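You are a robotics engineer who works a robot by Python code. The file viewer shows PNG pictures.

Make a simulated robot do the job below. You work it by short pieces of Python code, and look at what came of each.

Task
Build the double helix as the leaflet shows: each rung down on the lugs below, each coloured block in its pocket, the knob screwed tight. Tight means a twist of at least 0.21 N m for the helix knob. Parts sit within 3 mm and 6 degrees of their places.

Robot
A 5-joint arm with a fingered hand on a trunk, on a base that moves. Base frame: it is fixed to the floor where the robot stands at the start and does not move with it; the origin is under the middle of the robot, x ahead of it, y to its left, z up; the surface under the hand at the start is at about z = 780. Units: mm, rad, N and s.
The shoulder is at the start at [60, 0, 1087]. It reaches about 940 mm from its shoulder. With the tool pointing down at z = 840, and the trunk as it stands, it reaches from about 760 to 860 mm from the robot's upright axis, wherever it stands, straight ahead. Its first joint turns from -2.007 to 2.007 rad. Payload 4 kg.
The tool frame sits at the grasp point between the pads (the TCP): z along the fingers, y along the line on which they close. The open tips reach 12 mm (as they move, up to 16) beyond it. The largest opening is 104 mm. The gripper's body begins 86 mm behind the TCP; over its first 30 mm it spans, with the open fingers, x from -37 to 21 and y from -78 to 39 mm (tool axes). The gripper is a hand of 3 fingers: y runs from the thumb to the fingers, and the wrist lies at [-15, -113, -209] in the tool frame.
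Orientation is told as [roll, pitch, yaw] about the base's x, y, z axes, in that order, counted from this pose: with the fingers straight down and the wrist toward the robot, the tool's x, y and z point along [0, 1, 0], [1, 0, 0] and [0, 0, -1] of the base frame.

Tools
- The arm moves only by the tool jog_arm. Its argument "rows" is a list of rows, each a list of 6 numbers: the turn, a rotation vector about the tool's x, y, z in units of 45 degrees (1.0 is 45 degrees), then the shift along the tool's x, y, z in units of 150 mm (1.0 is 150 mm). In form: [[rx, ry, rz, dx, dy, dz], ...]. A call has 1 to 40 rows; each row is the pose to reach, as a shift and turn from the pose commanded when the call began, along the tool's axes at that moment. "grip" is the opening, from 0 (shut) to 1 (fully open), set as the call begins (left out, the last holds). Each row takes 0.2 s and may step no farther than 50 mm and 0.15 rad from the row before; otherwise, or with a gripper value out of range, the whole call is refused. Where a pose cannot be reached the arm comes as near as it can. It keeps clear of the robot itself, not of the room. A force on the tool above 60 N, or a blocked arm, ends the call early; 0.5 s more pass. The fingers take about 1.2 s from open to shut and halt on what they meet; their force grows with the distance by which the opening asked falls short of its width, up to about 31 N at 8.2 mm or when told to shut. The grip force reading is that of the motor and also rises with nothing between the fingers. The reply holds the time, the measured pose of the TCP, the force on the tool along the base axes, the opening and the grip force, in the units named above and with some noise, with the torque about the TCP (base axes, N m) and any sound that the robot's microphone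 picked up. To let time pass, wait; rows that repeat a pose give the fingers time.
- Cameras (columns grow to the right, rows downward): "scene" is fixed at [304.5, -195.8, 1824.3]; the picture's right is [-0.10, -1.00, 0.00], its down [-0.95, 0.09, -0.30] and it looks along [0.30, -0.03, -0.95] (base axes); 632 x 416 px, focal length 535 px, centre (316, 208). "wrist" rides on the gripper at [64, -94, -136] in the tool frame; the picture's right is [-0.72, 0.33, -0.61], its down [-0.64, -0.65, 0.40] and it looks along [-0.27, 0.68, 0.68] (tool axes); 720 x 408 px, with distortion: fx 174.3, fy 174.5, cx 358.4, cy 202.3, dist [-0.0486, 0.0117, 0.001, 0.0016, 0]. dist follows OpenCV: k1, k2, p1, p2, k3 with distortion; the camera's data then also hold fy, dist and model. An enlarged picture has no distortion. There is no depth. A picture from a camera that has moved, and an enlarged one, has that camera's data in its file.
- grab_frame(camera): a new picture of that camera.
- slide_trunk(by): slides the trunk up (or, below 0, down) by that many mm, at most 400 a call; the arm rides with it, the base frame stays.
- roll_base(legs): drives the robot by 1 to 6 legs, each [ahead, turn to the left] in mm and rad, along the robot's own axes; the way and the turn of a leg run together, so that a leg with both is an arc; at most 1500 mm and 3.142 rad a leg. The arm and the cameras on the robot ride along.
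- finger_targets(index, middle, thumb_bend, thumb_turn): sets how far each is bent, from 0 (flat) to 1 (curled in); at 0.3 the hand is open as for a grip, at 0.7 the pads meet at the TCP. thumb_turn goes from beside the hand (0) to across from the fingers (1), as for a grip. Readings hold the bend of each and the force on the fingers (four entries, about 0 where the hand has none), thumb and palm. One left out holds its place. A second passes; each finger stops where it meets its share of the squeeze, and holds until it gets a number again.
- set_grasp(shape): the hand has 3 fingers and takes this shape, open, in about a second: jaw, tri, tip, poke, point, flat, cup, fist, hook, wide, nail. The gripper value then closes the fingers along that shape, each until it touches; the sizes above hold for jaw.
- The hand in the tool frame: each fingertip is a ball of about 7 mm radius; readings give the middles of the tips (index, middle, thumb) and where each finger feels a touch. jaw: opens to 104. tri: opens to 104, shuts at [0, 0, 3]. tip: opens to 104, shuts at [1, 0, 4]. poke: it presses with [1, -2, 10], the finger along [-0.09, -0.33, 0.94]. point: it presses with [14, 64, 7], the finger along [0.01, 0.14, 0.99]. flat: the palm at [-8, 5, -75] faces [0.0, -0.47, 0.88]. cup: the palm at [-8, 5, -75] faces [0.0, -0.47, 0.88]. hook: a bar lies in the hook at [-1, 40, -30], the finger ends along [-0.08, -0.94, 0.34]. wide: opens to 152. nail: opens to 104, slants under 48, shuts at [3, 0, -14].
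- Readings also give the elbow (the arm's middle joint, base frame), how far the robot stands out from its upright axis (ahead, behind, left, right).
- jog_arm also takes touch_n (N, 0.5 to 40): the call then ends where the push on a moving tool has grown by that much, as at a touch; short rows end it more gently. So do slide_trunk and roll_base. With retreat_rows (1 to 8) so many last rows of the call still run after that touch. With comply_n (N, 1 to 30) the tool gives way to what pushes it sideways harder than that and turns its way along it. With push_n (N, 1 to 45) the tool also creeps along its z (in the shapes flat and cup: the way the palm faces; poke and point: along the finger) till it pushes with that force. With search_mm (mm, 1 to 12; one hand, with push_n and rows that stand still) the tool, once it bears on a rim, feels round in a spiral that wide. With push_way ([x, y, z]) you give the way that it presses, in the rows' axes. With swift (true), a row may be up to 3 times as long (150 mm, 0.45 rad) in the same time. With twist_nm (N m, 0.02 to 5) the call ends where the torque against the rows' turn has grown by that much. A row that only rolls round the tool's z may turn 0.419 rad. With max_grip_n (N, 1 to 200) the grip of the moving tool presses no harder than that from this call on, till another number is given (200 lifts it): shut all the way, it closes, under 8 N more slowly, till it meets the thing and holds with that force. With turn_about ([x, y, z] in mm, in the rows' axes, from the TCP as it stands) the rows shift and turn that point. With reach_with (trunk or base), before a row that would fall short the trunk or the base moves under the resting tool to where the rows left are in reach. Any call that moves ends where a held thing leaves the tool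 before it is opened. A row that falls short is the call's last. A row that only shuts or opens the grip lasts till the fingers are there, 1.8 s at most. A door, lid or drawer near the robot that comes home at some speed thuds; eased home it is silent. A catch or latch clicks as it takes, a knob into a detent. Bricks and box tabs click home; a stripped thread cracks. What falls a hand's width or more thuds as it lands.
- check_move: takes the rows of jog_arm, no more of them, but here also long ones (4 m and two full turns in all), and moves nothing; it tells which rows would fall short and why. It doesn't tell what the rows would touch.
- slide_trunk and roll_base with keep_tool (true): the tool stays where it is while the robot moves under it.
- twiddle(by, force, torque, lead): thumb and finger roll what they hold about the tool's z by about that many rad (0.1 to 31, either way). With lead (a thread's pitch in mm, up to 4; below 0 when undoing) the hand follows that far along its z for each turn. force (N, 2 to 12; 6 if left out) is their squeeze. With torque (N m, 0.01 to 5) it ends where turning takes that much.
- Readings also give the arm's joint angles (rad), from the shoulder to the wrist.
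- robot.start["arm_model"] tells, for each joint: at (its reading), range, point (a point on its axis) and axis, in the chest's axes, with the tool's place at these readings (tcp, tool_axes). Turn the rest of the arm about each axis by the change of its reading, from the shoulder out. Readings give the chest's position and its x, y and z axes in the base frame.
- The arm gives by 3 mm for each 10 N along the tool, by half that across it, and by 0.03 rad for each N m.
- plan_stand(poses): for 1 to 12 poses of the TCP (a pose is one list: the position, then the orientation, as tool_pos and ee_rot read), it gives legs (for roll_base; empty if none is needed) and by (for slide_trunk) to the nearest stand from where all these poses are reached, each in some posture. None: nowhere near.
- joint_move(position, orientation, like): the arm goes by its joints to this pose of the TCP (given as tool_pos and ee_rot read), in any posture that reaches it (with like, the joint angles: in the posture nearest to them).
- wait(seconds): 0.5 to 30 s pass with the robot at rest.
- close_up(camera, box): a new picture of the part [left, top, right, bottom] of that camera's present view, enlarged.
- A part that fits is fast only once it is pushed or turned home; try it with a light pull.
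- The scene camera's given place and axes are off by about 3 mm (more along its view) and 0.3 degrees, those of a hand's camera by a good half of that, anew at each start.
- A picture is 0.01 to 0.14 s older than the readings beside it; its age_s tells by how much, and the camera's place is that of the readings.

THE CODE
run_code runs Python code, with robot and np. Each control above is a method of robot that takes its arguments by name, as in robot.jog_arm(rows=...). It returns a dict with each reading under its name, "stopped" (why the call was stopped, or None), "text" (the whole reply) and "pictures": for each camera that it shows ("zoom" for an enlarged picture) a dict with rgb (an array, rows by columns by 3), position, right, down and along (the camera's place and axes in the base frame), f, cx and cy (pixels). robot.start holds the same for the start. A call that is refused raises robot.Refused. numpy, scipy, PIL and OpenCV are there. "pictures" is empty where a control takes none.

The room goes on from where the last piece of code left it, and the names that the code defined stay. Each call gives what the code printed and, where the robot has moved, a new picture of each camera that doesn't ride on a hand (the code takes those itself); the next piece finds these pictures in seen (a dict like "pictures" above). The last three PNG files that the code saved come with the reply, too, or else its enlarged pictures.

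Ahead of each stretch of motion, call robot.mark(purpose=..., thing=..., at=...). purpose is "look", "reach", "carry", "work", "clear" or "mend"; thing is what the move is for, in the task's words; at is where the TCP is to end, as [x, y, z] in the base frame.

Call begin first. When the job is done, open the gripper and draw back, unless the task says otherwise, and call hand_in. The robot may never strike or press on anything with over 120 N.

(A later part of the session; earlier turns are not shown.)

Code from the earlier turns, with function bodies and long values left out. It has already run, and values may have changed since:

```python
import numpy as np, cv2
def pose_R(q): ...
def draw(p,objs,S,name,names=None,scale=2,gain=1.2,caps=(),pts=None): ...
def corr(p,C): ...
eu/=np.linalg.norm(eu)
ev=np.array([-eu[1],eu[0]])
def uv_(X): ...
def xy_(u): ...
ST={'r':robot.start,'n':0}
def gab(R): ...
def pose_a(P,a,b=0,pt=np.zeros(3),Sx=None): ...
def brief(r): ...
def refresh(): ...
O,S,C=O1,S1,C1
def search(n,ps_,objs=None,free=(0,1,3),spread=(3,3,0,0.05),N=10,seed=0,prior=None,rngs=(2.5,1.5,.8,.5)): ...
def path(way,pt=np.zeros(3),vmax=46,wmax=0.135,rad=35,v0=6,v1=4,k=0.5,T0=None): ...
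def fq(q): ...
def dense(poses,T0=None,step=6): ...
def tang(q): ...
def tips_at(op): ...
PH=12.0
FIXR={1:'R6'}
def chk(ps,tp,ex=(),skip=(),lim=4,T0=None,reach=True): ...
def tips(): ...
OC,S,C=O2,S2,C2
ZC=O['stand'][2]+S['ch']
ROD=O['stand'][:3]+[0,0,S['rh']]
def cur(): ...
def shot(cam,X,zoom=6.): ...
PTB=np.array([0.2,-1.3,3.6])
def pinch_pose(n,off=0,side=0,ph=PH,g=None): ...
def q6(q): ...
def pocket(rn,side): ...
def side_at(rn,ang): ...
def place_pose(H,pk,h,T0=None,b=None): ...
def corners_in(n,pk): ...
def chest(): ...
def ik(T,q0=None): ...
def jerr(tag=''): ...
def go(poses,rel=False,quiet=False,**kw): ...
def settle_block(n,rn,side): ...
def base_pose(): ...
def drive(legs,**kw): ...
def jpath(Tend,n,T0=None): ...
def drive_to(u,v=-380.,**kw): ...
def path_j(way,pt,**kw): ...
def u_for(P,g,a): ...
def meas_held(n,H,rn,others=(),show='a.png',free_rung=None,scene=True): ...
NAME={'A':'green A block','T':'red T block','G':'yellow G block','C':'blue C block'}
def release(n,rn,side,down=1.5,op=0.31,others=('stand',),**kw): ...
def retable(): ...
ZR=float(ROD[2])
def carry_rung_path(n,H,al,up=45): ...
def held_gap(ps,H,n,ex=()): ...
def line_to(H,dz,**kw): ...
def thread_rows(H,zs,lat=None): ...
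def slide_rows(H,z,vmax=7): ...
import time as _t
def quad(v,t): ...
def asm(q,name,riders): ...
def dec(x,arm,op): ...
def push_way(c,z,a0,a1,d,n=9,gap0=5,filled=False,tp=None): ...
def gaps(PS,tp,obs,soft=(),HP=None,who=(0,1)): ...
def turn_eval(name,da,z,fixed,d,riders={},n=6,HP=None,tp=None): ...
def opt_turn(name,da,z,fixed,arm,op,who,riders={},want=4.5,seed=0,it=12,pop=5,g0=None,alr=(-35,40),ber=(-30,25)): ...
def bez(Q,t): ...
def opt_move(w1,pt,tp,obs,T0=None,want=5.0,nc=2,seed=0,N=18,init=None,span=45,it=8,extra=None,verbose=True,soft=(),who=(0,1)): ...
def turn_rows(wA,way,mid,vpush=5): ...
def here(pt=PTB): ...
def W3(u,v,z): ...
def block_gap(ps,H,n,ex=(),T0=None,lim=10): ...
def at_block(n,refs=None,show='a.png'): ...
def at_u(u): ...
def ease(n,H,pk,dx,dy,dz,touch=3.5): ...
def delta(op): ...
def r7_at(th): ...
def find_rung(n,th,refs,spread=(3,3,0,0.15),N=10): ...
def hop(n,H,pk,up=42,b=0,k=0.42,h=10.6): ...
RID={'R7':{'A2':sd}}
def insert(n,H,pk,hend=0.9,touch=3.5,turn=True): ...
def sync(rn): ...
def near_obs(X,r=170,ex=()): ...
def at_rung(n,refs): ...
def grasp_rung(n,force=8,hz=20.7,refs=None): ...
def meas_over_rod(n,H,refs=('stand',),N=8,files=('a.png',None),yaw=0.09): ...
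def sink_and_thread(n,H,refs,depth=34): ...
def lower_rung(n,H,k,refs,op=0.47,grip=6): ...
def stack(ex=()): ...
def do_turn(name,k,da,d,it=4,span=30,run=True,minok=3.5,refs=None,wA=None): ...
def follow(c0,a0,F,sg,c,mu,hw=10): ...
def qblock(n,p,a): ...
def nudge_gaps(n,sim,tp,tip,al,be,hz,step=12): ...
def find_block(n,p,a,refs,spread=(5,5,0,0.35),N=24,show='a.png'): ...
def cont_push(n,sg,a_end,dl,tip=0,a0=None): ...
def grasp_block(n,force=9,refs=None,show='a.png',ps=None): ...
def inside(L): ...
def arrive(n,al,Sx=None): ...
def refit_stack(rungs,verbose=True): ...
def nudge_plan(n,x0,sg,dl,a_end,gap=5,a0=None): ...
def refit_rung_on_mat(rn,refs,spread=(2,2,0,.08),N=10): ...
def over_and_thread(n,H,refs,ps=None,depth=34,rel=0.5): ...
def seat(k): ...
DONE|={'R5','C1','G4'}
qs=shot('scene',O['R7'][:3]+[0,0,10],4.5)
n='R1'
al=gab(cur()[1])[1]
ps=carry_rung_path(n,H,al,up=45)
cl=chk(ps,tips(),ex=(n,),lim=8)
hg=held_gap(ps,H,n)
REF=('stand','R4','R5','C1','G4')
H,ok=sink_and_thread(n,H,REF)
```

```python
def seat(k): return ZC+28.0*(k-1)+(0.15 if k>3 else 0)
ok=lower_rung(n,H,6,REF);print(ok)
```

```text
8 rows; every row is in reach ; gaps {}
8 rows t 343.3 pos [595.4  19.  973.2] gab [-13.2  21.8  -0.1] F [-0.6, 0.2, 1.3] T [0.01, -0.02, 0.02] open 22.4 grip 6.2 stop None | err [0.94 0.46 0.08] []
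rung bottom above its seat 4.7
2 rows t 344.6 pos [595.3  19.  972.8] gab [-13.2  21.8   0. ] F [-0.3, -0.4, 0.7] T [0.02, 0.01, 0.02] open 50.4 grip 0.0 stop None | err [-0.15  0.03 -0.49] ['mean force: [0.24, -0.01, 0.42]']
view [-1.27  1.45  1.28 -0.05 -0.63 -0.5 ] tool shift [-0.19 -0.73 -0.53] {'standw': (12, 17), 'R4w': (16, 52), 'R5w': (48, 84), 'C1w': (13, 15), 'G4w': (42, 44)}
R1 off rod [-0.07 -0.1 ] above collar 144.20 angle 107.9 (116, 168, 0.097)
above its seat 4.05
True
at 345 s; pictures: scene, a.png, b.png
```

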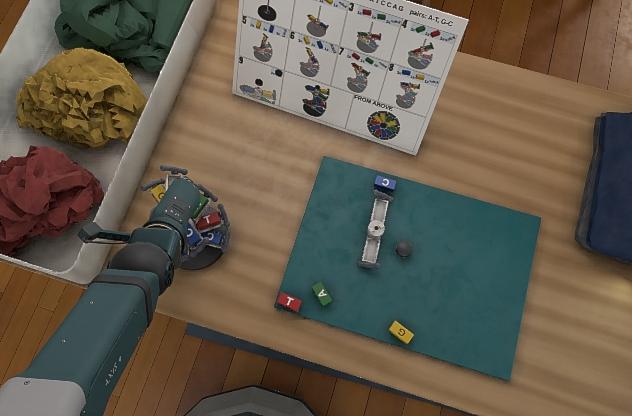

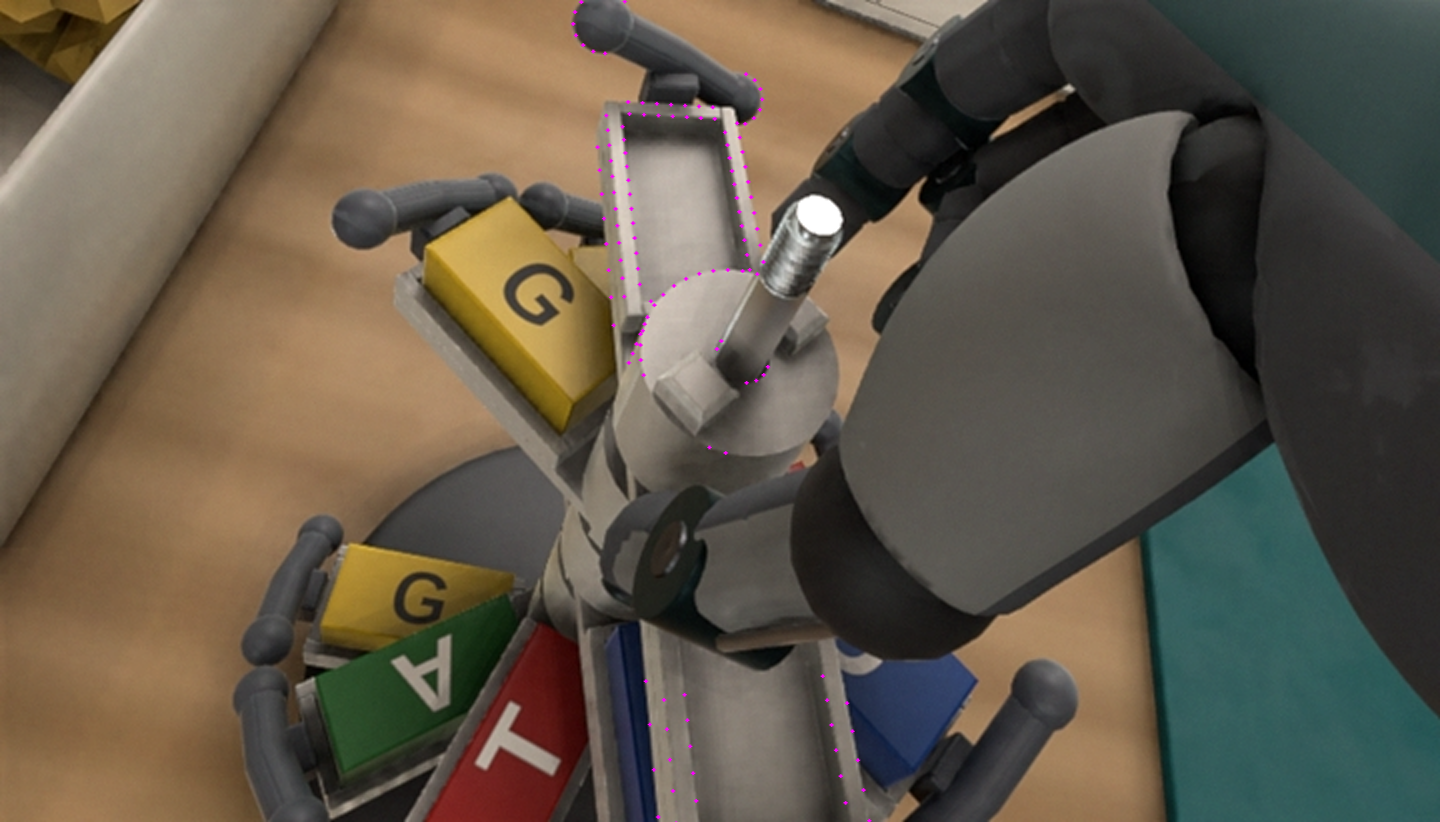

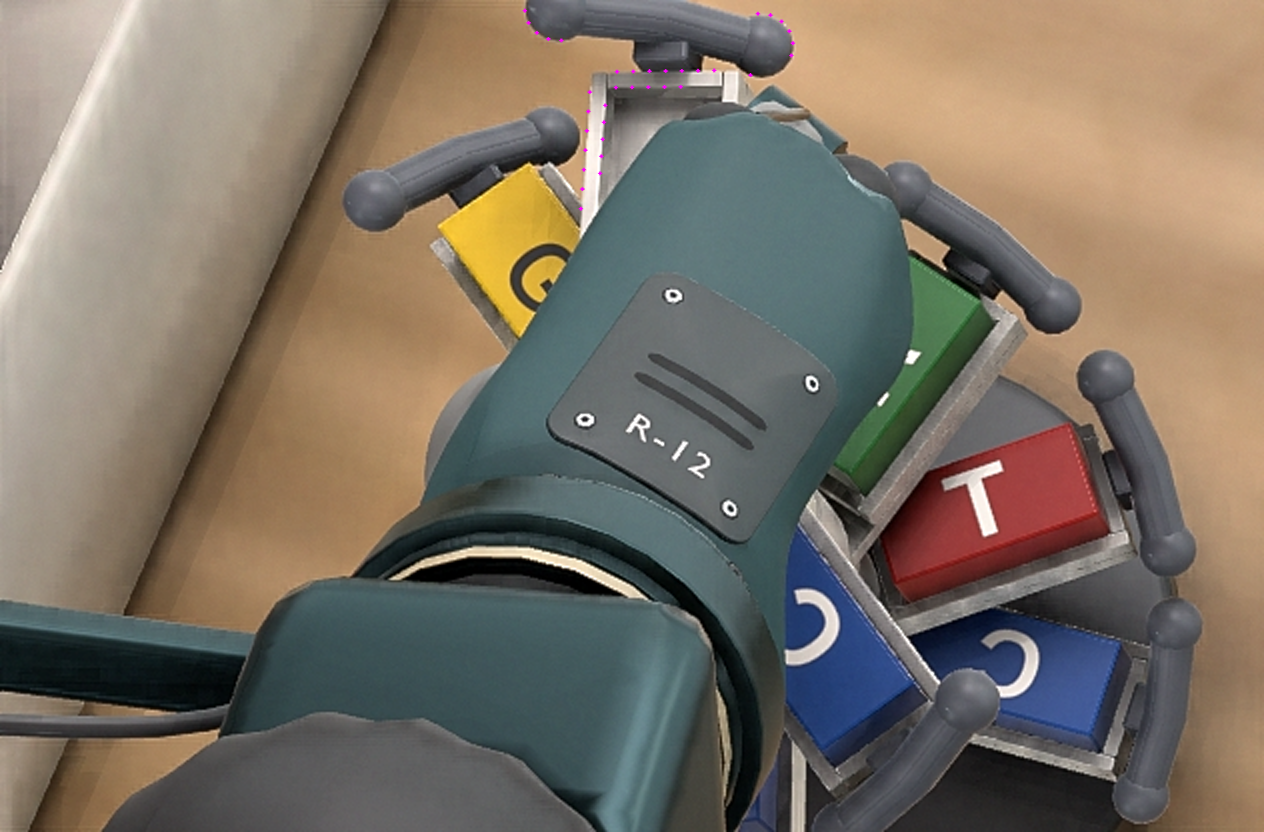

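```python
O[n][2]=seat(6)+4.3
da=182.4-tang(O[n]);print(da)
res={}
for arm,who in [(1,(1,)),(0,(0,)),(0,(1,)),(1,(0,))]:
    t0=_t.time() if hasattr(_t,'time') else 0
    res[arm,who]=opt_turn(n,da,O[n][2],stack(),arm,49,who,it=6)
```

```text
74.5090359934342
(288) cost 3.12 {'op': 49, 'arm': 1, 'who': [1], 'r': [28.0, 38.9, 45.0], 'al': [45.0, 10.8, 10.3], 'be': [16.2, 6.3, -3.2], 'hz': 7.6} min (4.07, 'ix3/R5') pusher t28 t32 t36 t39 t41 t43 t45
(108) cost 0.46 {'op': 49, 'arm': 0, 'who': [0], 'r': [51.0, 51.0, 51.1], 'al': [21.6, 17.2, 15.8], 'be': [23.2, 20.5, 20.2], 'hz': 7.0} min (4.5, 'palm-/stand') pusher i51 i51 i51 i51 i51 i51 i51
(108) cost 0.17 {'op': 49, 'arm': 0, 'who': [1], 'r': [46.4, 46.4, 46.4], 'al': [20.9, 20.8, 20.6], 'be': [12.3, 12.3, 12.5], 'hz': 7.0} min (4.53, 'th3/R1') pusher t46 t46 t46 t46 t46 t46 t46
(288) cost 0.52 {'op': 49, 'arm': 1, 'who': [0], 'r': [42.9, 42.9, 45.3], 'al': [4.0, 3.9, 3.9], 'be': [-19.6, -20.7, -20.7], 'hz': 7.0} min (4.5, 'ix2/R1') pusher i43 i43 i43 i43 i43 i44 i45
at 345 s; pictures: none, as the robot has not moved
```

```python
tp=tips();obs={**stack(),n:O[n]}
qend=np.r_[O[n][:2],seat(6),O[n][3]+np.radians(da)];obs2={**stack(),n:qend}
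cand={}
for key in [(0,(0,)),(0,(1,)),(1,(0,))]:
    d=res[key][1];a0=tang(O[n])+180*d['arm']
    way,aa,mid,cr=push_way(O['stand'],O[n][2],a0,a0+da,d,n=12,tp=tp,gap0=6)
    print(key,'start',(uv_(way[0][0])-uv_(ROD)).round(0),round(way[0][0][2]-O[n][2]),'end',(uv_(way[-1][0])-uv_(ROD)).round(0))
    wA=opt_move(way[0],mid,tp,obs,it=4,span=45)
    Tend=pose_a(*way[-1],mid)
    wE=opt_move((np.r_[xy_([-130,120]),990],5,0),mid,tp,obs2,T0=Tend,it=4,span=70,soft=(n,),who=d['who'])
    cand[key]=(wA,wE,way,mid)
```

```text
(0, (0,)) start [-8. 32.] 20 end [-61. -11.]
length 43 (straight 31) cost 60 ends 2.73 3.2 min inside (4.28, 'ix3/R1')  ctl [-7.0, 13.0, 10.0, 2.0, -2.0, 1.0, 3.0, 18.0, 4.0, 11.0]
length 192 (straight 184) cost 203 ends 4.42 48.67 min inside (-1.32, 'ix3/R1')  ctl [50.0, -15.0, 1.0, -15.0, 9.0, -12.0, -17.0, -0.0, -4.0, -5.0]
(0, (1,)) start [24. 81.] 0 end [-38.  49.]
length 105 (straight 84) cost 113 ends 2.73 5.47 min inside (4.95, 'th3/R1')  ctl [-37.0, -18.0, 20.0, -11.0, -4.0, -13.0, -27.0, -4.0, -6.0, 0.0]
length 191 (straight 185) cost 200 ends 8.67 45.18 min inside (-1.85, 'th3/R1')  ctl [-7.0, 27.0, 25.0, 1.0, 8.0, -3.0, 10.0, 14.0, 0.0, -2.0]
(1, (0,)) start [ -5. -79.] -4 end [ 50. -49.]
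length 114 (straight 85) cost 129 ends 2.73 6.19 min inside (4.89, 'ix3/R1')  ctl [-6.0, -33.0, 39.0, 14.0, -8.0, -21.0, 10.0, 33.0, 3.0, -6.0]
length 83 (straight 83) cost 91 ends 8.83 48.67 min inside (9.6, 'ix2/R1')  ctl [0.0, 0.0, 0.0, 0.0, 0.0, 0.0, 0.0, 0.0, 0.0, 0.0]
at 345 s; pictures: none, as the robot has not moved
```

```python
d=dict(op=49,arm=1,who=[0],r=(43,43.5,45.5),al=(4,4,4),be=(-19.5,-20.5,-20.5),hz=7)
PS,gp,way,cr=turn_eval(n,da,O[n][2],stack(),d,n=13,tp=tips());print(gp)
way,aa,mid,cr=push_way(O['stand'],O[n][2],tang(O[n])+180,tang(O[n])+180+da,d,n=12,tp=tp,gap0=6)
best=None
for seed in range(3):
    wA=opt_move(way[0],mid,tp,obs,it=6,span=45,seed=seed,want=5.5)
    A,B=turn_rows(wA,way,mid);ga=gaps(dense(A),tp,obs);L=sum(np.linalg.norm(a[0]-b[0]) for a,b in zip(A[1:],A[:-1]))
    print(len(A),len(B),round(L),[g[0] for g in ga[::3]])
    if best is None or L<best[0]: best=(L,wA)
wA=do_turn(n,6,da,d,run=False,wA=best[1])
```

```text
[(7.9, 'md2/R1'), (5.51, 'md2/R1'), (5.67, 'ix2/R1'), (5.4, 'ix2/R1'), (5.18, 'ix2/R1'), (5.0, 'ix2/R1'), (4.86, 'ix2/R1'), (4.75, 'ix2/R1'), (4.67, 'ix2/R1'), (4.62, 'ix2/R1'), (4.58, 'ix2/R1'), (4.55, 'ix2/R1'), (4.53, 'ix2/R1'), (4.52, 'ix2/R1')]
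length 118 (straight 85) cost 131 ends 2.73 6.19 min inside (5.47, 'ix3/R1')  ctl [-10.0, -36.0, 42.0, 12.0, -2.0, -23.0, 13.0, 33.0, 1.0, -6.0]
19 16 113 [5.19, 5.42, 5.93, 5.48, 10.9, 7.3, 6.19]
length 120 (straight 85) cost 135 ends 2.73 6.19 min inside (5.37, 'th3/R1')  ctl [-25.0, -45.0, 31.0, 14.0, 8.0, -28.0, 18.0, 33.0, 4.0, -1.0]
21 16 115 [4.37, 8.03, 5.66, 5.96, 9.15, 11.28, 6.44, 5.9]
length 118 (straight 85) cost 133 ends 2.73 6.19 min inside (5.38, 'th3/R1')  ctl [-33.0, -40.0, 31.0, 11.0, -4.0, -1.0, 11.0, 45.0, 4.0, -3.0]
19 16 113 [4.16, 5.37, 5.68, 5.44, 8.61, 7.5, 6.19]
push: least gap (4.52, 'ix2/R1')
approach 19 (5.19, 'th3/R1') push 16
[ 6. -1.] 25 22 -1 | [ 14. -14.] 35 23 -5 | [ 15. -30.] 38 21 -9 | [ 11. -46.] 37 18 -13 | [  5. -61.] 30 14 -16 | [ -1. -72.] 18 9 -18 | [ -4. -78.] 3 5 -19 | [ -5. -79.] -3 4 -20 | [ 11. -77.] -4 4 -20 | [ 27. -73.] -4 4 -20 | [ 40. -63.] -4 4 -21 | [ 50. -49.] -4 4 -20 | 
 ['every row is in reach', 'every row is in reach']
at 345 s; pictures: scene
```

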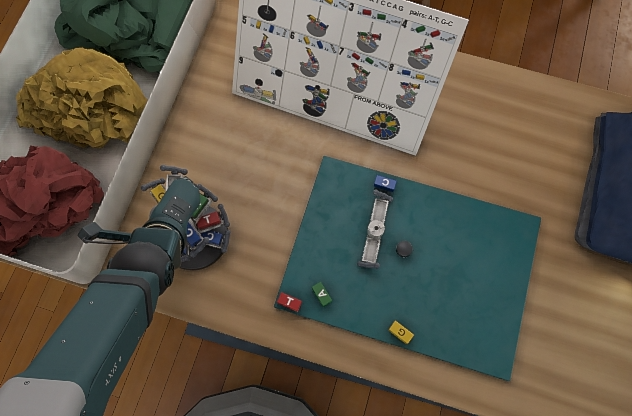

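```python
do_turn(n,6,da,d,run=True,wA=wA,minok=4,refs=['stand','R4','R5','C1','C3'])
```

```text
push: least gap (4.52, 'ix2/R1')
approach 19 (5.19, 'th3/R1') push 16
[ 6. -1.] 25 22 -1 | [ 14. -14.] 35 23 -5 | [ 15. -30.] 38 21 -9 | [ 11. -46.] 37 18 -13 | [  5. -61.] 30 14 -16 | [ -1. -72.] 18 9 -18 | [ -4. -78.] 3 5 -19 | [ -5. -79.] -3 4 -20 | [ 11. -77.] -4 4 -20 | [ 27. -73.] -4 4 -20 | [ 40. -63.] -4 4 -21 | [ 50. -49.] -4 4 -20 | 
 ['every row is in reach', 'every row is in reach']
35 rows t 353.1 pos [528.1  -3.8 950.5] gab [  7.1   3.8 -20.6] F [0.2, -0.5, -1.2] T [0.0, -0.03, 0.0] open 50.3 grip 0.1 stop None | err [-0.5  -1.03 -0.75] []
view [ 0.16  0.05  0.87  0.32  1.89 -0.08] tool shift [ 0.39  2.01 -0.1 ] {'standw': (8, 45), 'R4w': (22, 50), 'R5w': (22, 65), 'C1w': (17, 31), 'C3w': (24, 39)}
R1 off rod [-0.05  0.15] above collar 139.58 angle -173.9 (234, 397, 0.123)
above its seat -0.57
at 353 s; pictures: scene, a.png, b.png
```

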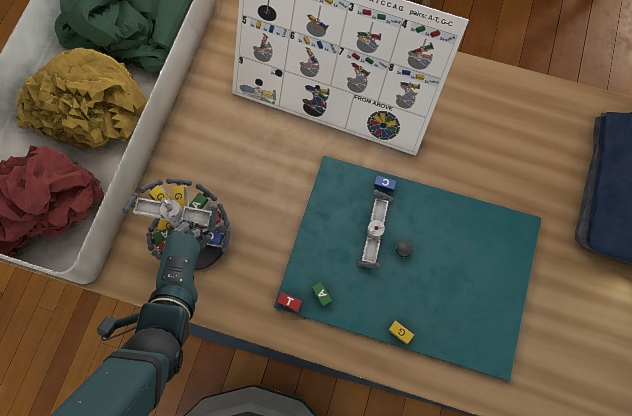

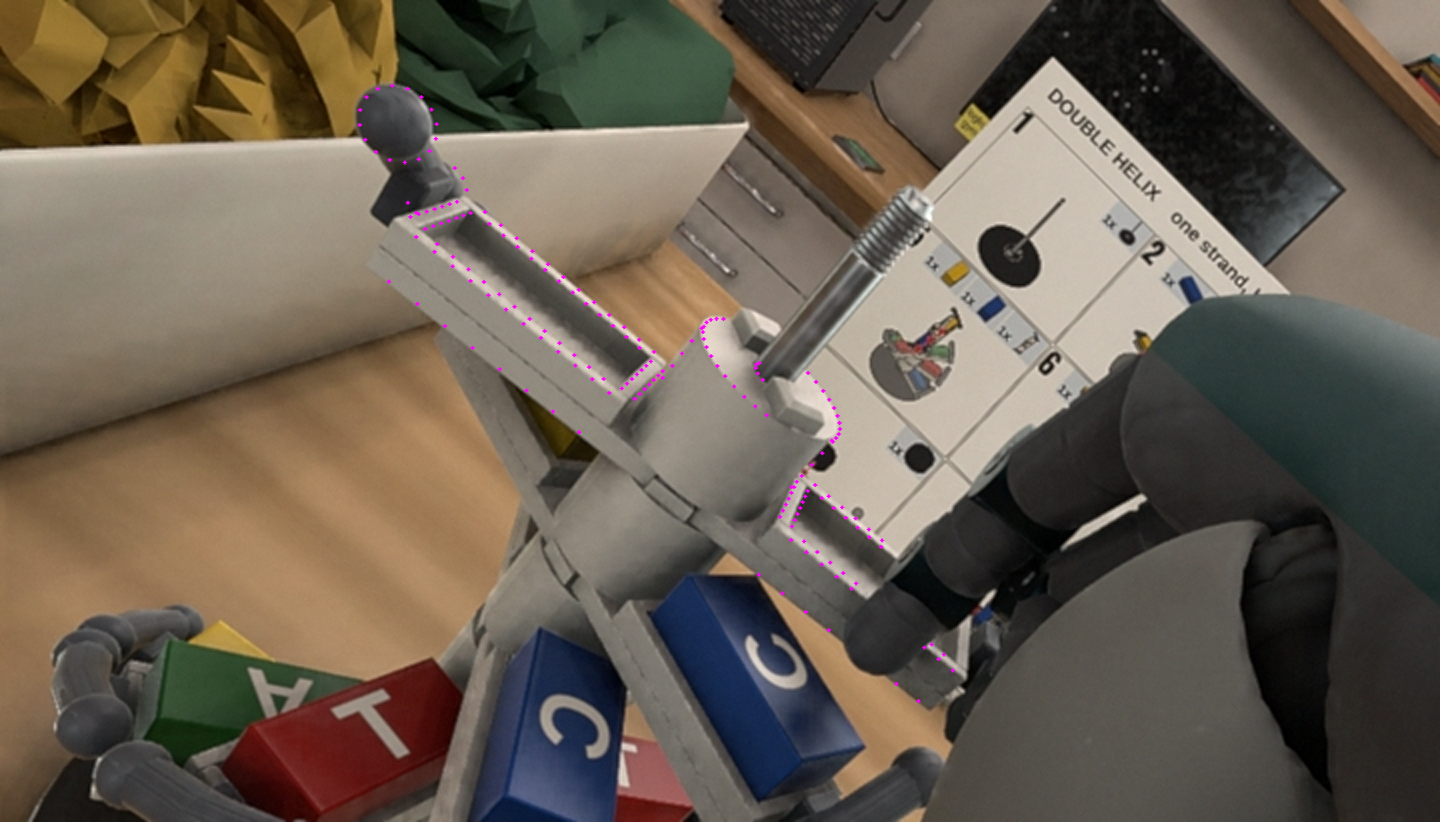

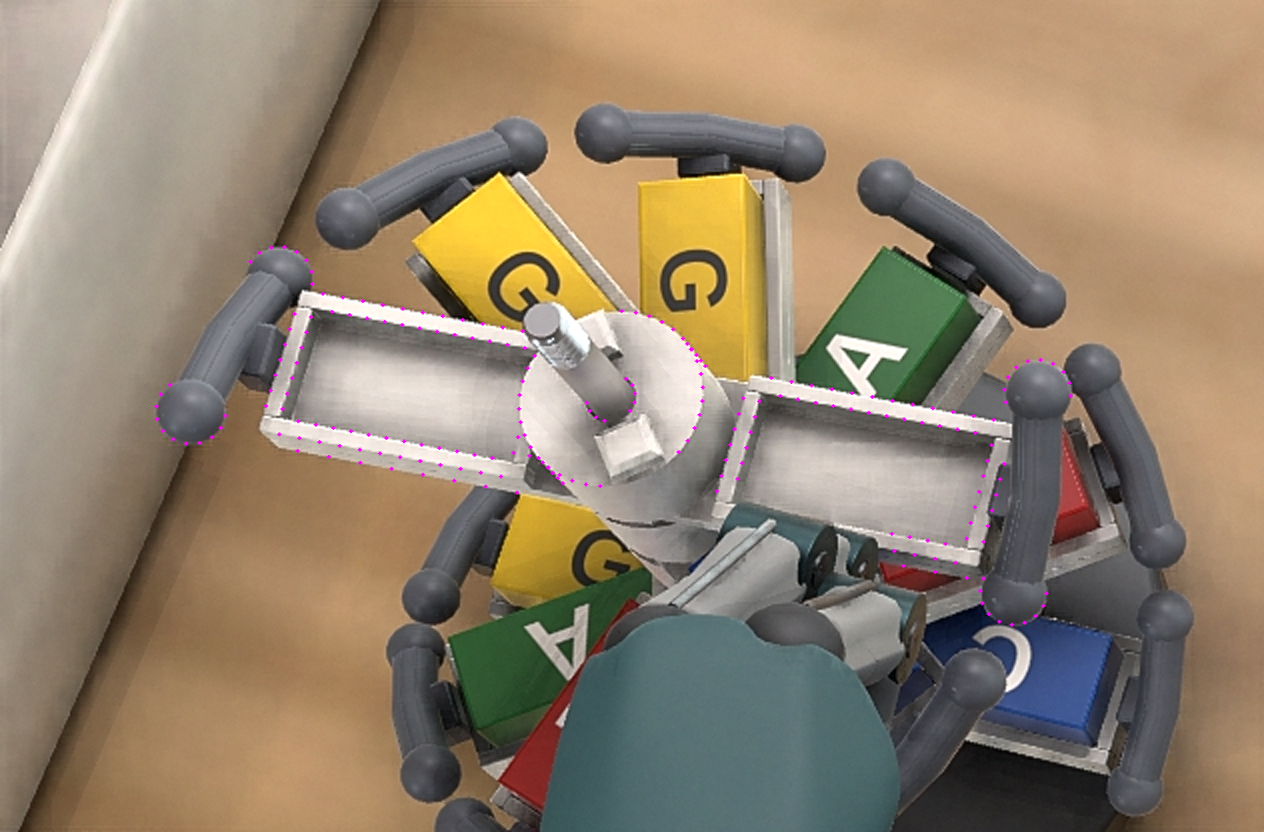

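```python
O['R1'][2]=seat(6);DONE|={'R1'};FIXR[6]='R1';RID['R1']={}
qs=shot('scene',O['R4'][:3]+[0,0,10],4.5)
for k in ['R1','R5','R4','R7','R2','R6']:
    q,e=search(k,[qs],free=(3,),spread=(0,0,0,0.04),N=5);O[k]=q;sync(k);print(k,'%.1f'%(tang(q)%180),e)
n='T2';print(PH)
def try_block(n,rn,ang,off,ph,Sx=None,gpick=None):
    P,a,g=pinch_pose(n,off,0,ph,g=gpick);T=pose_a(P,a,0,PTB)
    q=q6(O[n]);Rb=pose_R(q);Hh=(T[1].T@(q[:3]-T[0]),T[1].T@Rb)
    pk=pocket(rn,side_at(rn,ang));w_,qb,gh=place_pose(Hh,pk,0.5,T0=T,b=0)
    Tp=pose_a(*w_,Hh[0]);obs={k:v for k,v in stack().items()}
    print(n,'off',off,'ph',ph,'pick a %.1f g %.1f'%(a,g),'place a %.1f'%w_[1],'tilt',fq(qb)[4:],'gap shut',gaps([Tp],tips_at(14),obs),'open',gaps([Tp],tips_at(32),obs),'pick',gaps([T],tips_at(36),near_obs(P,ex=(n,))))
for off in(-4,-2,0,2): try_block('T2','R1',183.5,off,PH,gpick=0)
```

```text
R1 6.2 (112, 216, 0.186)
R5 148.9 (27, 45, 0.096)
R4 112.6 (25, 45, 0.103)
R7 75.3 (30, 52, 0.105)
R2 38.4 (34, 75, 0.205)
R6 3.1 (37, 68, 0.111)
12.0
T2 off -4 ph 12.0 pick a -2.1 g -5.8 place a 9.4 tilt [11.03 -3.26] gap shut [(4.94, 'ix3/R1')] open [(8.65, 'th3/R1')] pick [(20.42, 'md1/A3')]
T2 off -2 ph 12.0 pick a -2.3 g -5.8 place a 9.2 tilt [11.05 -3.27] gap shut [(4.55, 'ix3/R1')] open [(8.35, 'th3/R1')] pick [(19.2, 'md1/A3')]
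T2 off 0 ph 12.0 pick a -2.5 g -5.8 place a 9.1 tilt [11.07 -3.27] gap shut [(4.16, 'ix3/R1')] open [(8.04, 'th3/R1')] pick [(18.05, 'md1/A3')]
T2 off 2 ph 12.0 pick a -2.6 g -5.8 place a 8.9 tilt [11.1  -3.28] gap shut [(3.78, 'ix3/R1')] open [(7.74, 'th3/R1')] pick [(16.98, 'md1/A3')]
at 353 s; pictures: 2454_zoom.png
```

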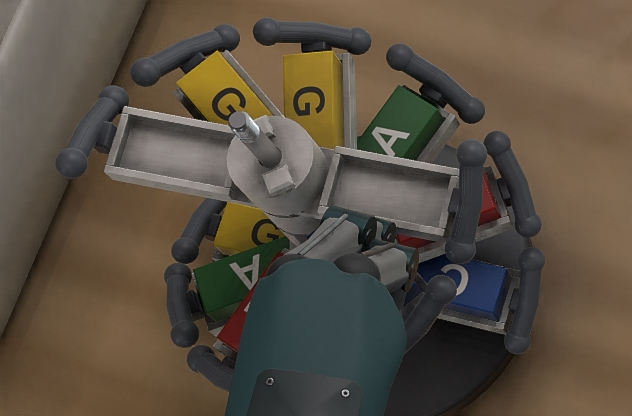

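```python
n='T2';P,a,g=pinch_pose(n,0,0,PH,g=0)
s=cur()[0]+cur()[1]@PTB;print(here(PTB),uv_(P),P[2],a)
for w0,w1 in [((s+np.r_[3*eu-6*ev,22],3,-19),(np.r_[xy_([-120,100]),975],1,-9)),
              ((s+np.r_[4*eu-6*ev,20],3,-19),(np.r_[xy_([-140,102]),975],1,-12))]:
    way=[w0,w1,(P+[0,0,70],a,0),(P,a,0)]
    ps=path(way,pt=PTB,rad=[14,60,45],v0=4,v1=3.3,k=0.42)
    chk(ps,tips(),lim=9);chk(ps,tips_at(36),lim=9,reach=False)
```

```text
[-200.64  109.7   945.61] [-26.49  90.61] 801.0758841204982 -2.4761793888232115
15 rows; every row is in reach ; gaps {('ix3', 'R1'): (5.3, 0)}
15 rows;  ; gaps {('th3', 'T2'): (7.8, 43)}
14 rows; every row is in reach ; gaps {('ix3', 'R1'): (5.6, 0)}
14 rows;  ; gaps {('th3', 'T2'): (7.8, 40)}
at 353 s; pictures: scene
```

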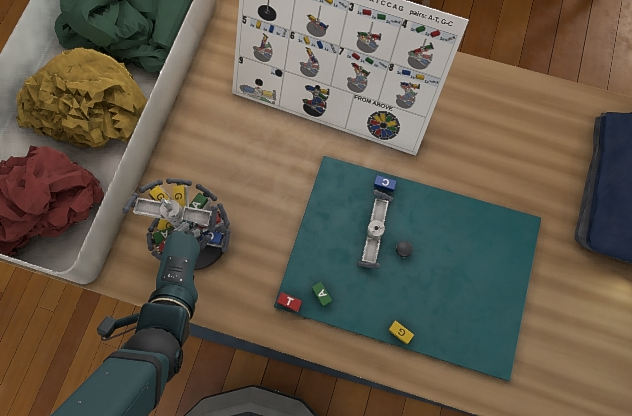

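```python
robot.mark(purpose='reach',thing=NAME['T'],at=list(map(float,ps[-1][0])))
r=go(ps,rel=0.6,grip=0.35)
d_=at_block(n,refs=('A3','R3','G3'))
```

```text
14 rows t 356.3 pos [ 446.7 -156.8  802.8] gab [-6.1 -2.4 -0.1] F [0.0, 0.1, 0.3] T [0.02, 0.04, -0.01] open 37.2 grip 0.0 stop None | err [ 1.   -1.57 -1.01] []
view [ 0.13 -1.67  0.39  0.22  0.73  0.38] tool shift [0.48 0.77 0.45] {'R3w': (7, 10), 'G3w': (72, 84)}
T2 moved [-0.21 -0.4   0.   -0.26] angle -6.1 (40, 55, 0.044)
pinch in block frame [-0.22  2.48 11.43]
at 356 s; pictures: scene, a.png
```

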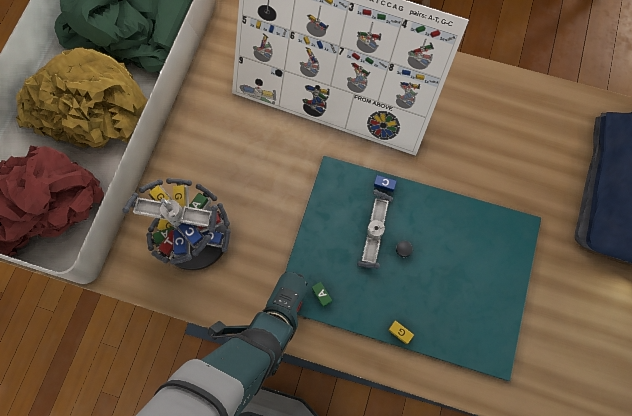

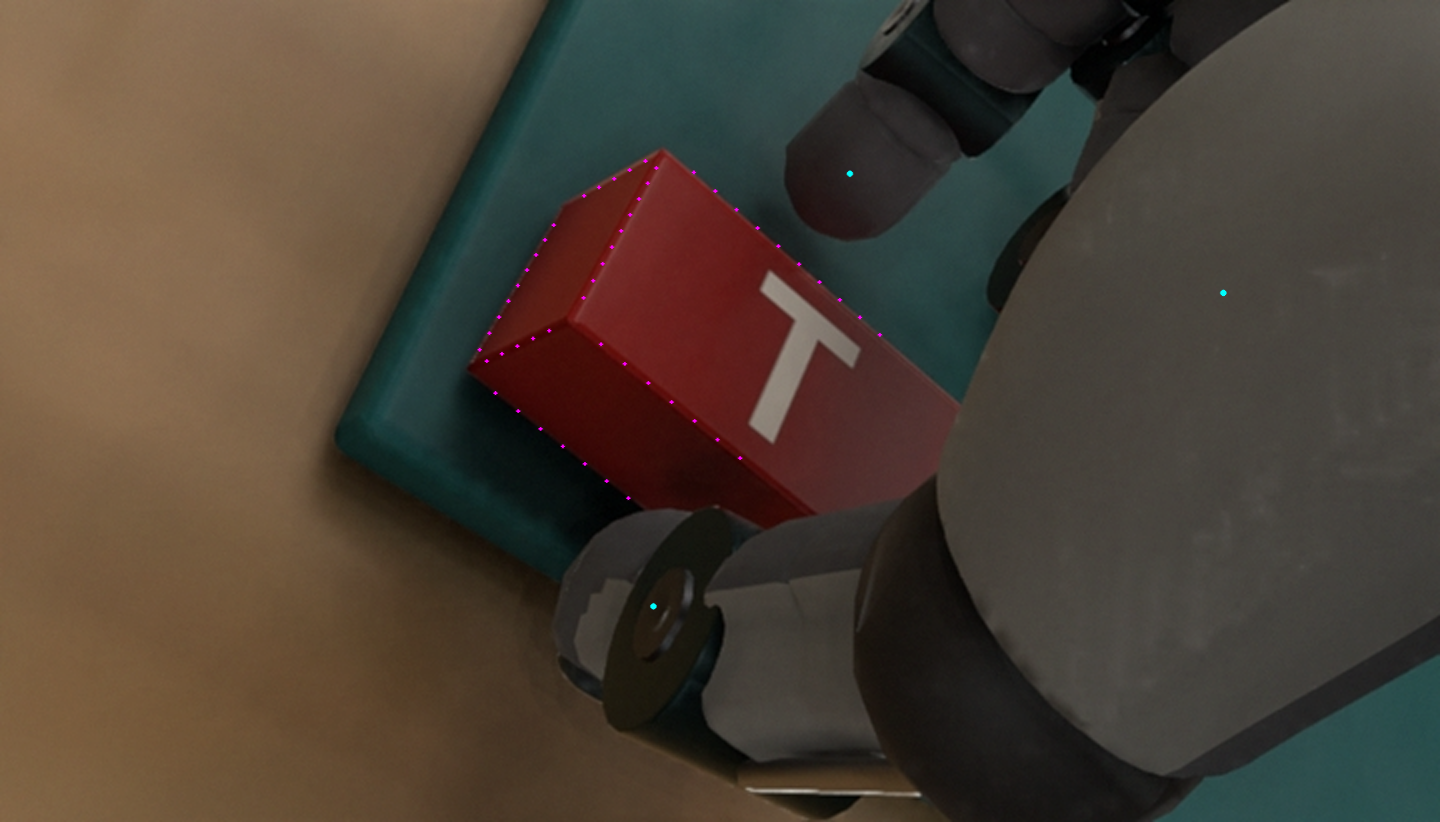

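```python
T=cur()
H=grasp_block(n,force=9,refs=('R3','G3'),ps=[(T[0]+np.r_[-1.0*ev,0.7],T[1])])
rn='R1';side=side_at(rn,183.5);pk=pocket(rn,side)
for b in(0,None):
    w_,qb,gh=place_pose(H,pk,10.6,b=b);print(w_[1:],fq(qb)[4:],gh)
```

```text
1 rows t 357.0 pos [ 444.1 -158.7  804.2] gab [-6.1 -2.4  0. ] F [0.0, -0.5, 0.0] T [0.0, -0.04, 0.05] open 27.0 grip 0.0 stop None | err [-2.39 -0.07  0.63] []
view [ 0.27 -1.38  0.73  0.8   0.19  0.03] tool shift [1.06 0.26 0.07] {'R3w': (8, 10), 'G3w': (79, 84)}
T2 moved [ 0.53  0.06  0.   -0.98] angle -7.1 (34, 51, 0.103)
pinch in block frame [-0.4  -0.91 12.81] tilt [0.44 0.18] {'T2w': (40, 48)} template (125, 31) tips [ 1.09 15.74  4.09] [  1.09 -18.04   3.09]
(8.442409461539695, 0) [10.81 -2.5 ] 7.031856540899241
(8.66440128836185, np.float64(-0.6526774952736714)) [10.84 -3.21] 6.902050422273362
at 357 s; pictures: scene, a.png
```

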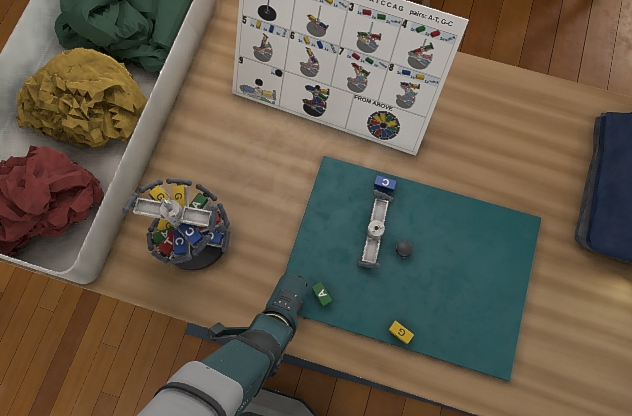

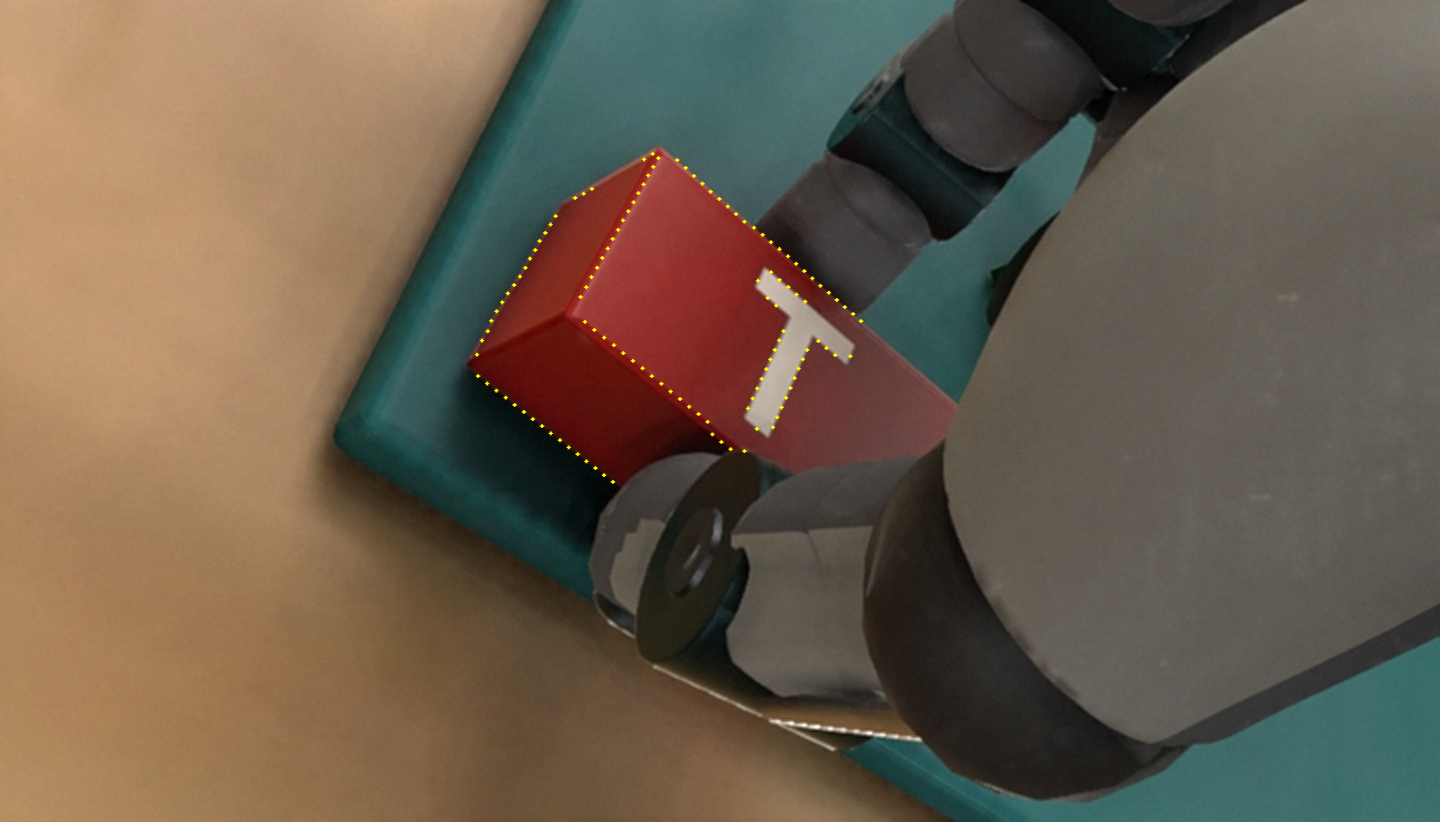

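```python
refresh();print(brief(ST['r']))
w_,qb,gh=place_pose(H,pk,10.6,b=0);s=np.array(O[n][:3]);g=gab(cur()[1]);print(uv_(w_[0]),w_[0][2],ZR)
for mid_,rad in [((-150,92,985),[35,70,45,18]),((-170,100,1000),[35,80,45,18])]:
    way=[(s+[0,0,70],g[1]+1,0),(W3(*mid_),3,0),(np.r_[xy_([-285,112]),1000],w_[1],0),(w_[0]+[0,0,32],w_[1],0),w_]
    ps=path(way,pt=H[0],rad=rad,v0=5,v1=3,k=0.42)
    chk(ps,tips(),ex=(n,),lim=14);print(block_gap(ps,H,n,lim=20))
```

```text
t 357.0 pos [ 444.1 -158.7  804.2] gab [-6.1 -2.4  0. ] F [0.0, -0.5, 0.0] T [0.0, -0.04, 0.05] open 27.0 grip 0.0 stop None
[-291.23  155.05] 966.3175105621754 1016.6832772307264
17 rows; every row is in reach ; gaps {('ix2', 'stand'): (7.9, 51), ('ix1', 'stand'): (11.1, 50), ('ix3', 'stand'): (11.3, 51), ('md2', 'stand'): (10.6, 54), ('md1', 'stand'): (9.1, 54), ('md3', 'stand'): (11.8, 65)}
{'R1': (4.5, 65), 'stand': (13.6, 59), 'R5': (14.6, 65)}
17 rows; every row is in reach ; gaps {('ix3', 'stand'): (10.5, 51), ('ix2', 'stand'): (8.7, 51), ('md1', 'stand'): (10.3, 54), ('md2', 'stand'): (11.7, 64), ('md3', 'stand'): (11.8, 65)}
{'R1': (4.5, 65), 'stand': (13.6, 59), 'R5': (14.6, 65)}
at 357 s; pictures: scene
```

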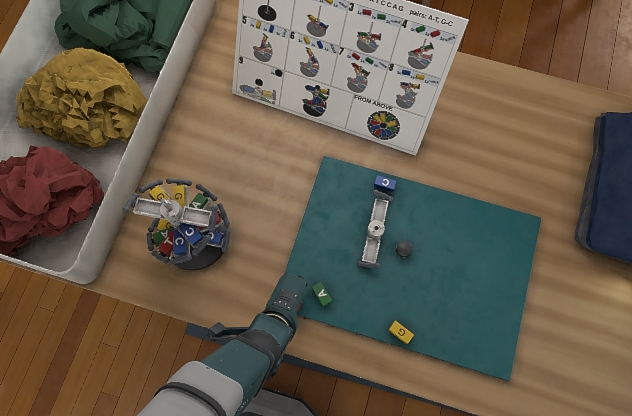

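```python
way=[(s+[0,0,70],g[1]+1,0),(W3(-160,90,992),3,0),(np.r_[xy_([-290,102]),1000],w_[1],0),(w_[0]+[0,0,32],w_[1],0),w_]
ps=path(way,pt=H[0],rad=[35,75,42,18],v0=5,v1=3,k=0.42)
cl=chk(ps,tips(),ex=(n,),lim=14);bg=block_gap(ps,H,n,lim=20);print(bg)
if min(v[0] for v in cl.values())>9:
    robot.mark(purpose='carry',thing=NAME['T'],at=list(map(float,ps[-1][0]+[0,0,-10])))
    r=go(ps,rel=0.6)
    H=meas_held(n,H,rn,('stand','R5','G4','C1'),free_rung=(3,));pk=pocket(rn,side);L=corners_in(n,pk)
```

```text
18 rows; every row is in reach ; gaps {('md3', 'stand'): (11.8, 67), ('md2', 'stand'): (11.7, 66)}
{'R1': (4.5, 67), 'stand': (15.1, 62), 'R5': (14.6, 67)}
18 rows t 361.2 pos [604.   60.2 982.6] gab [7.1 8.3 0.1] F [0.3, -0.1, -0.5] T [0.03, -0.01, 0.02] open 16.1 grip 9.7 stop None | err [-0.84  0.43  0.72] []
view [ 0.6  1.2 -0.8  0.6 -0.1  0.5] in-hand change [ 0.34 -0.26 -0.17] [ 0.28  0.22 -0.47] {'R1w': (53, 65), 'standw': (7, 18), 'R5w': (43, 88), 'C1w': (46, 46), 'R1s': (112, 139)} {'T2w': (115, 118), 'T2s': (21, 23)} rung moved [ 0.    0.    0.   -0.11]
middle in pocket frame [ 0.62  0.96 15.93] yaw 0.8 x -20.14 21.38 y -9.29 11.2 z [11.7 12.  19.8 20.2]
at 361 s; pictures: scene, a.png
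```

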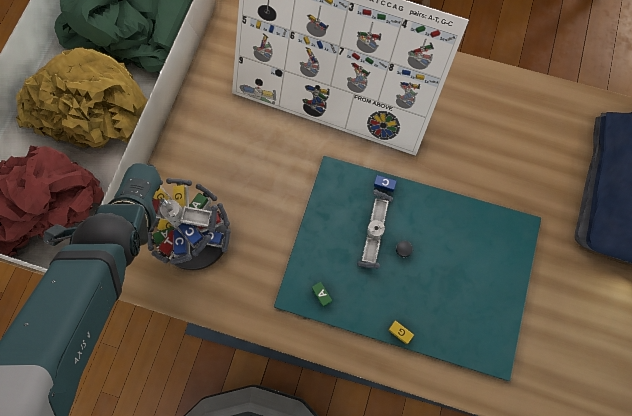

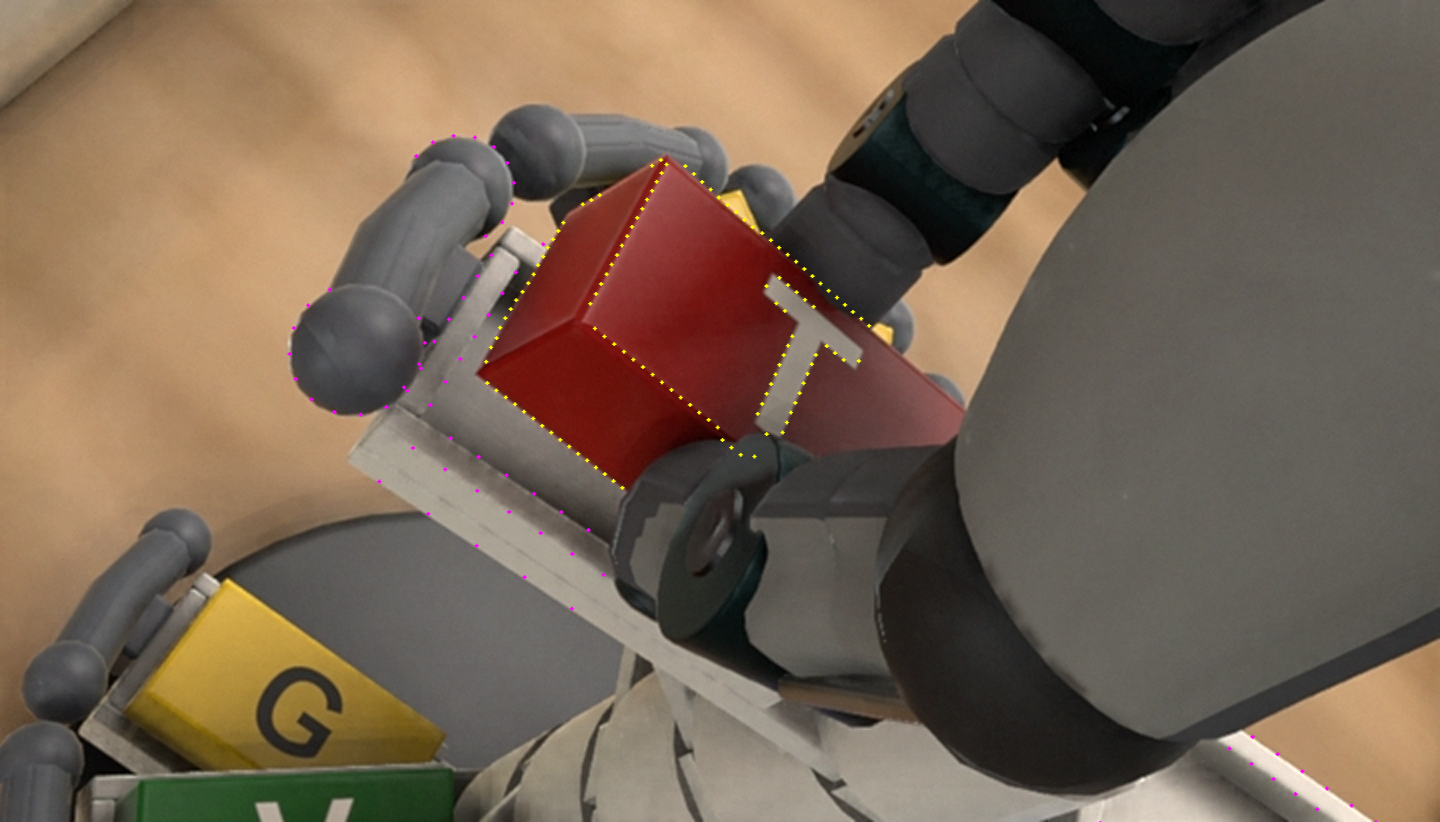

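```python
r=insert(n,H,pk,hend=0.5)
H=meas_held(n,H,rn,('stand','R5','G4','C1'),free_rung=(3,));pk=pocket(rn,side);L=corners_in(n,pk);print(inside(L))
```

```text
6 rows t 362.8 pos [605.   57.4 971.3] gab [ 7.1  8.3 -0. ] F [-0.2, 0.4, -0.6] T [0.0, 0.03, 0.0] open 16.1 grip 8.8 stop None | err [ 0.35 -1.43 -0.05] []
view [-0.3  0.1  1.3 -0.1  0.8  0. ] in-hand change [ 0.1  -0.06  0.15] [0.61 0.08 0.68] {'R1w': (45, 63), 'standw': (12, 20), 'R5w': (31, 84), 'G4w': (5, 6), 'C1w': (35, 47), 'R1s': (74, 120)} {'T2w': (115, 120), 'T2s': (4, 4)} rung moved [ 0.    0.    0.   -0.32]
middle in pocket frame [-0.2  -0.21  4.39] yaw 0.6 x -20.94 20.54 y -10.35 9.94 z [0.1 0.7 8.1 8.7]
True
at 363 s; pictures: scene, a.png
```

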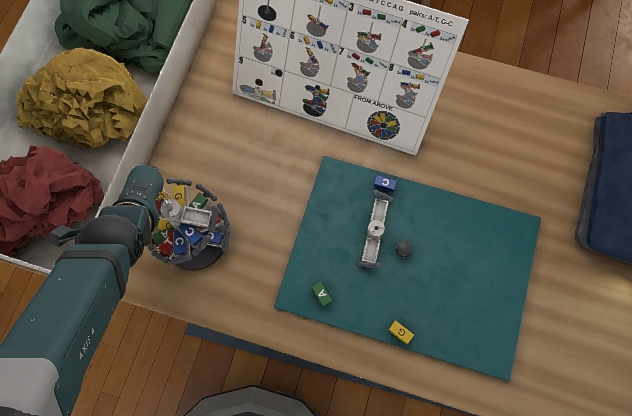

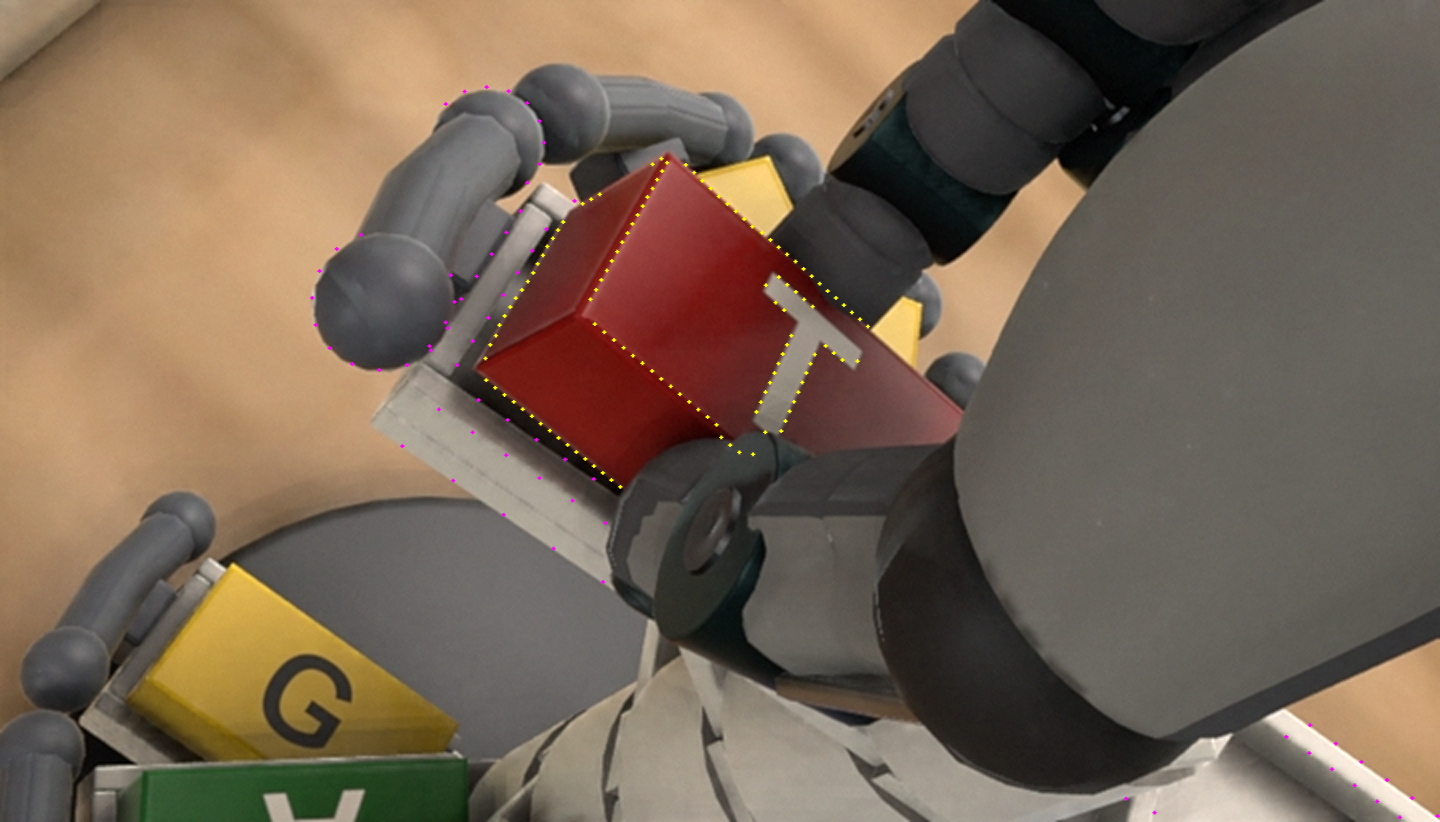

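```python
release(n,rn,side,down=2.2,op=0.31,others=('stand','R5','G4','C1'))
```

```text
3 rows t 363.9 pos [606.4  59.5 968.7] gab [ 7.1  8.3 -0. ] F [0.7, -0.5, -0.2] T [-0.04, 0.0, -0.02] open 31.4 grip 0.1 stop None | err [-0.1   0.28 -1.07] ['mean force: [0.1, 0.22, 0.25]']
R1 moved [-0.06 -0.52  0.   -0.37] angle -174.6 {'R1w': (48, 61), 'standw': (14, 20), 'R5w': (36, 78), 'G4w': (11, 11), 'C1w': (41, 45), 'R1s': (132, 142)} {'T2w': (31, 32)}
middle in pocket frame [-0.66  0.31 -0.46] yaw 0.6 x -21.76 20.44 y -9.89 10.52 z [ 0.1 -0.8 -0.1 -1. ]
at 364 s; pictures: scene, a.png
```

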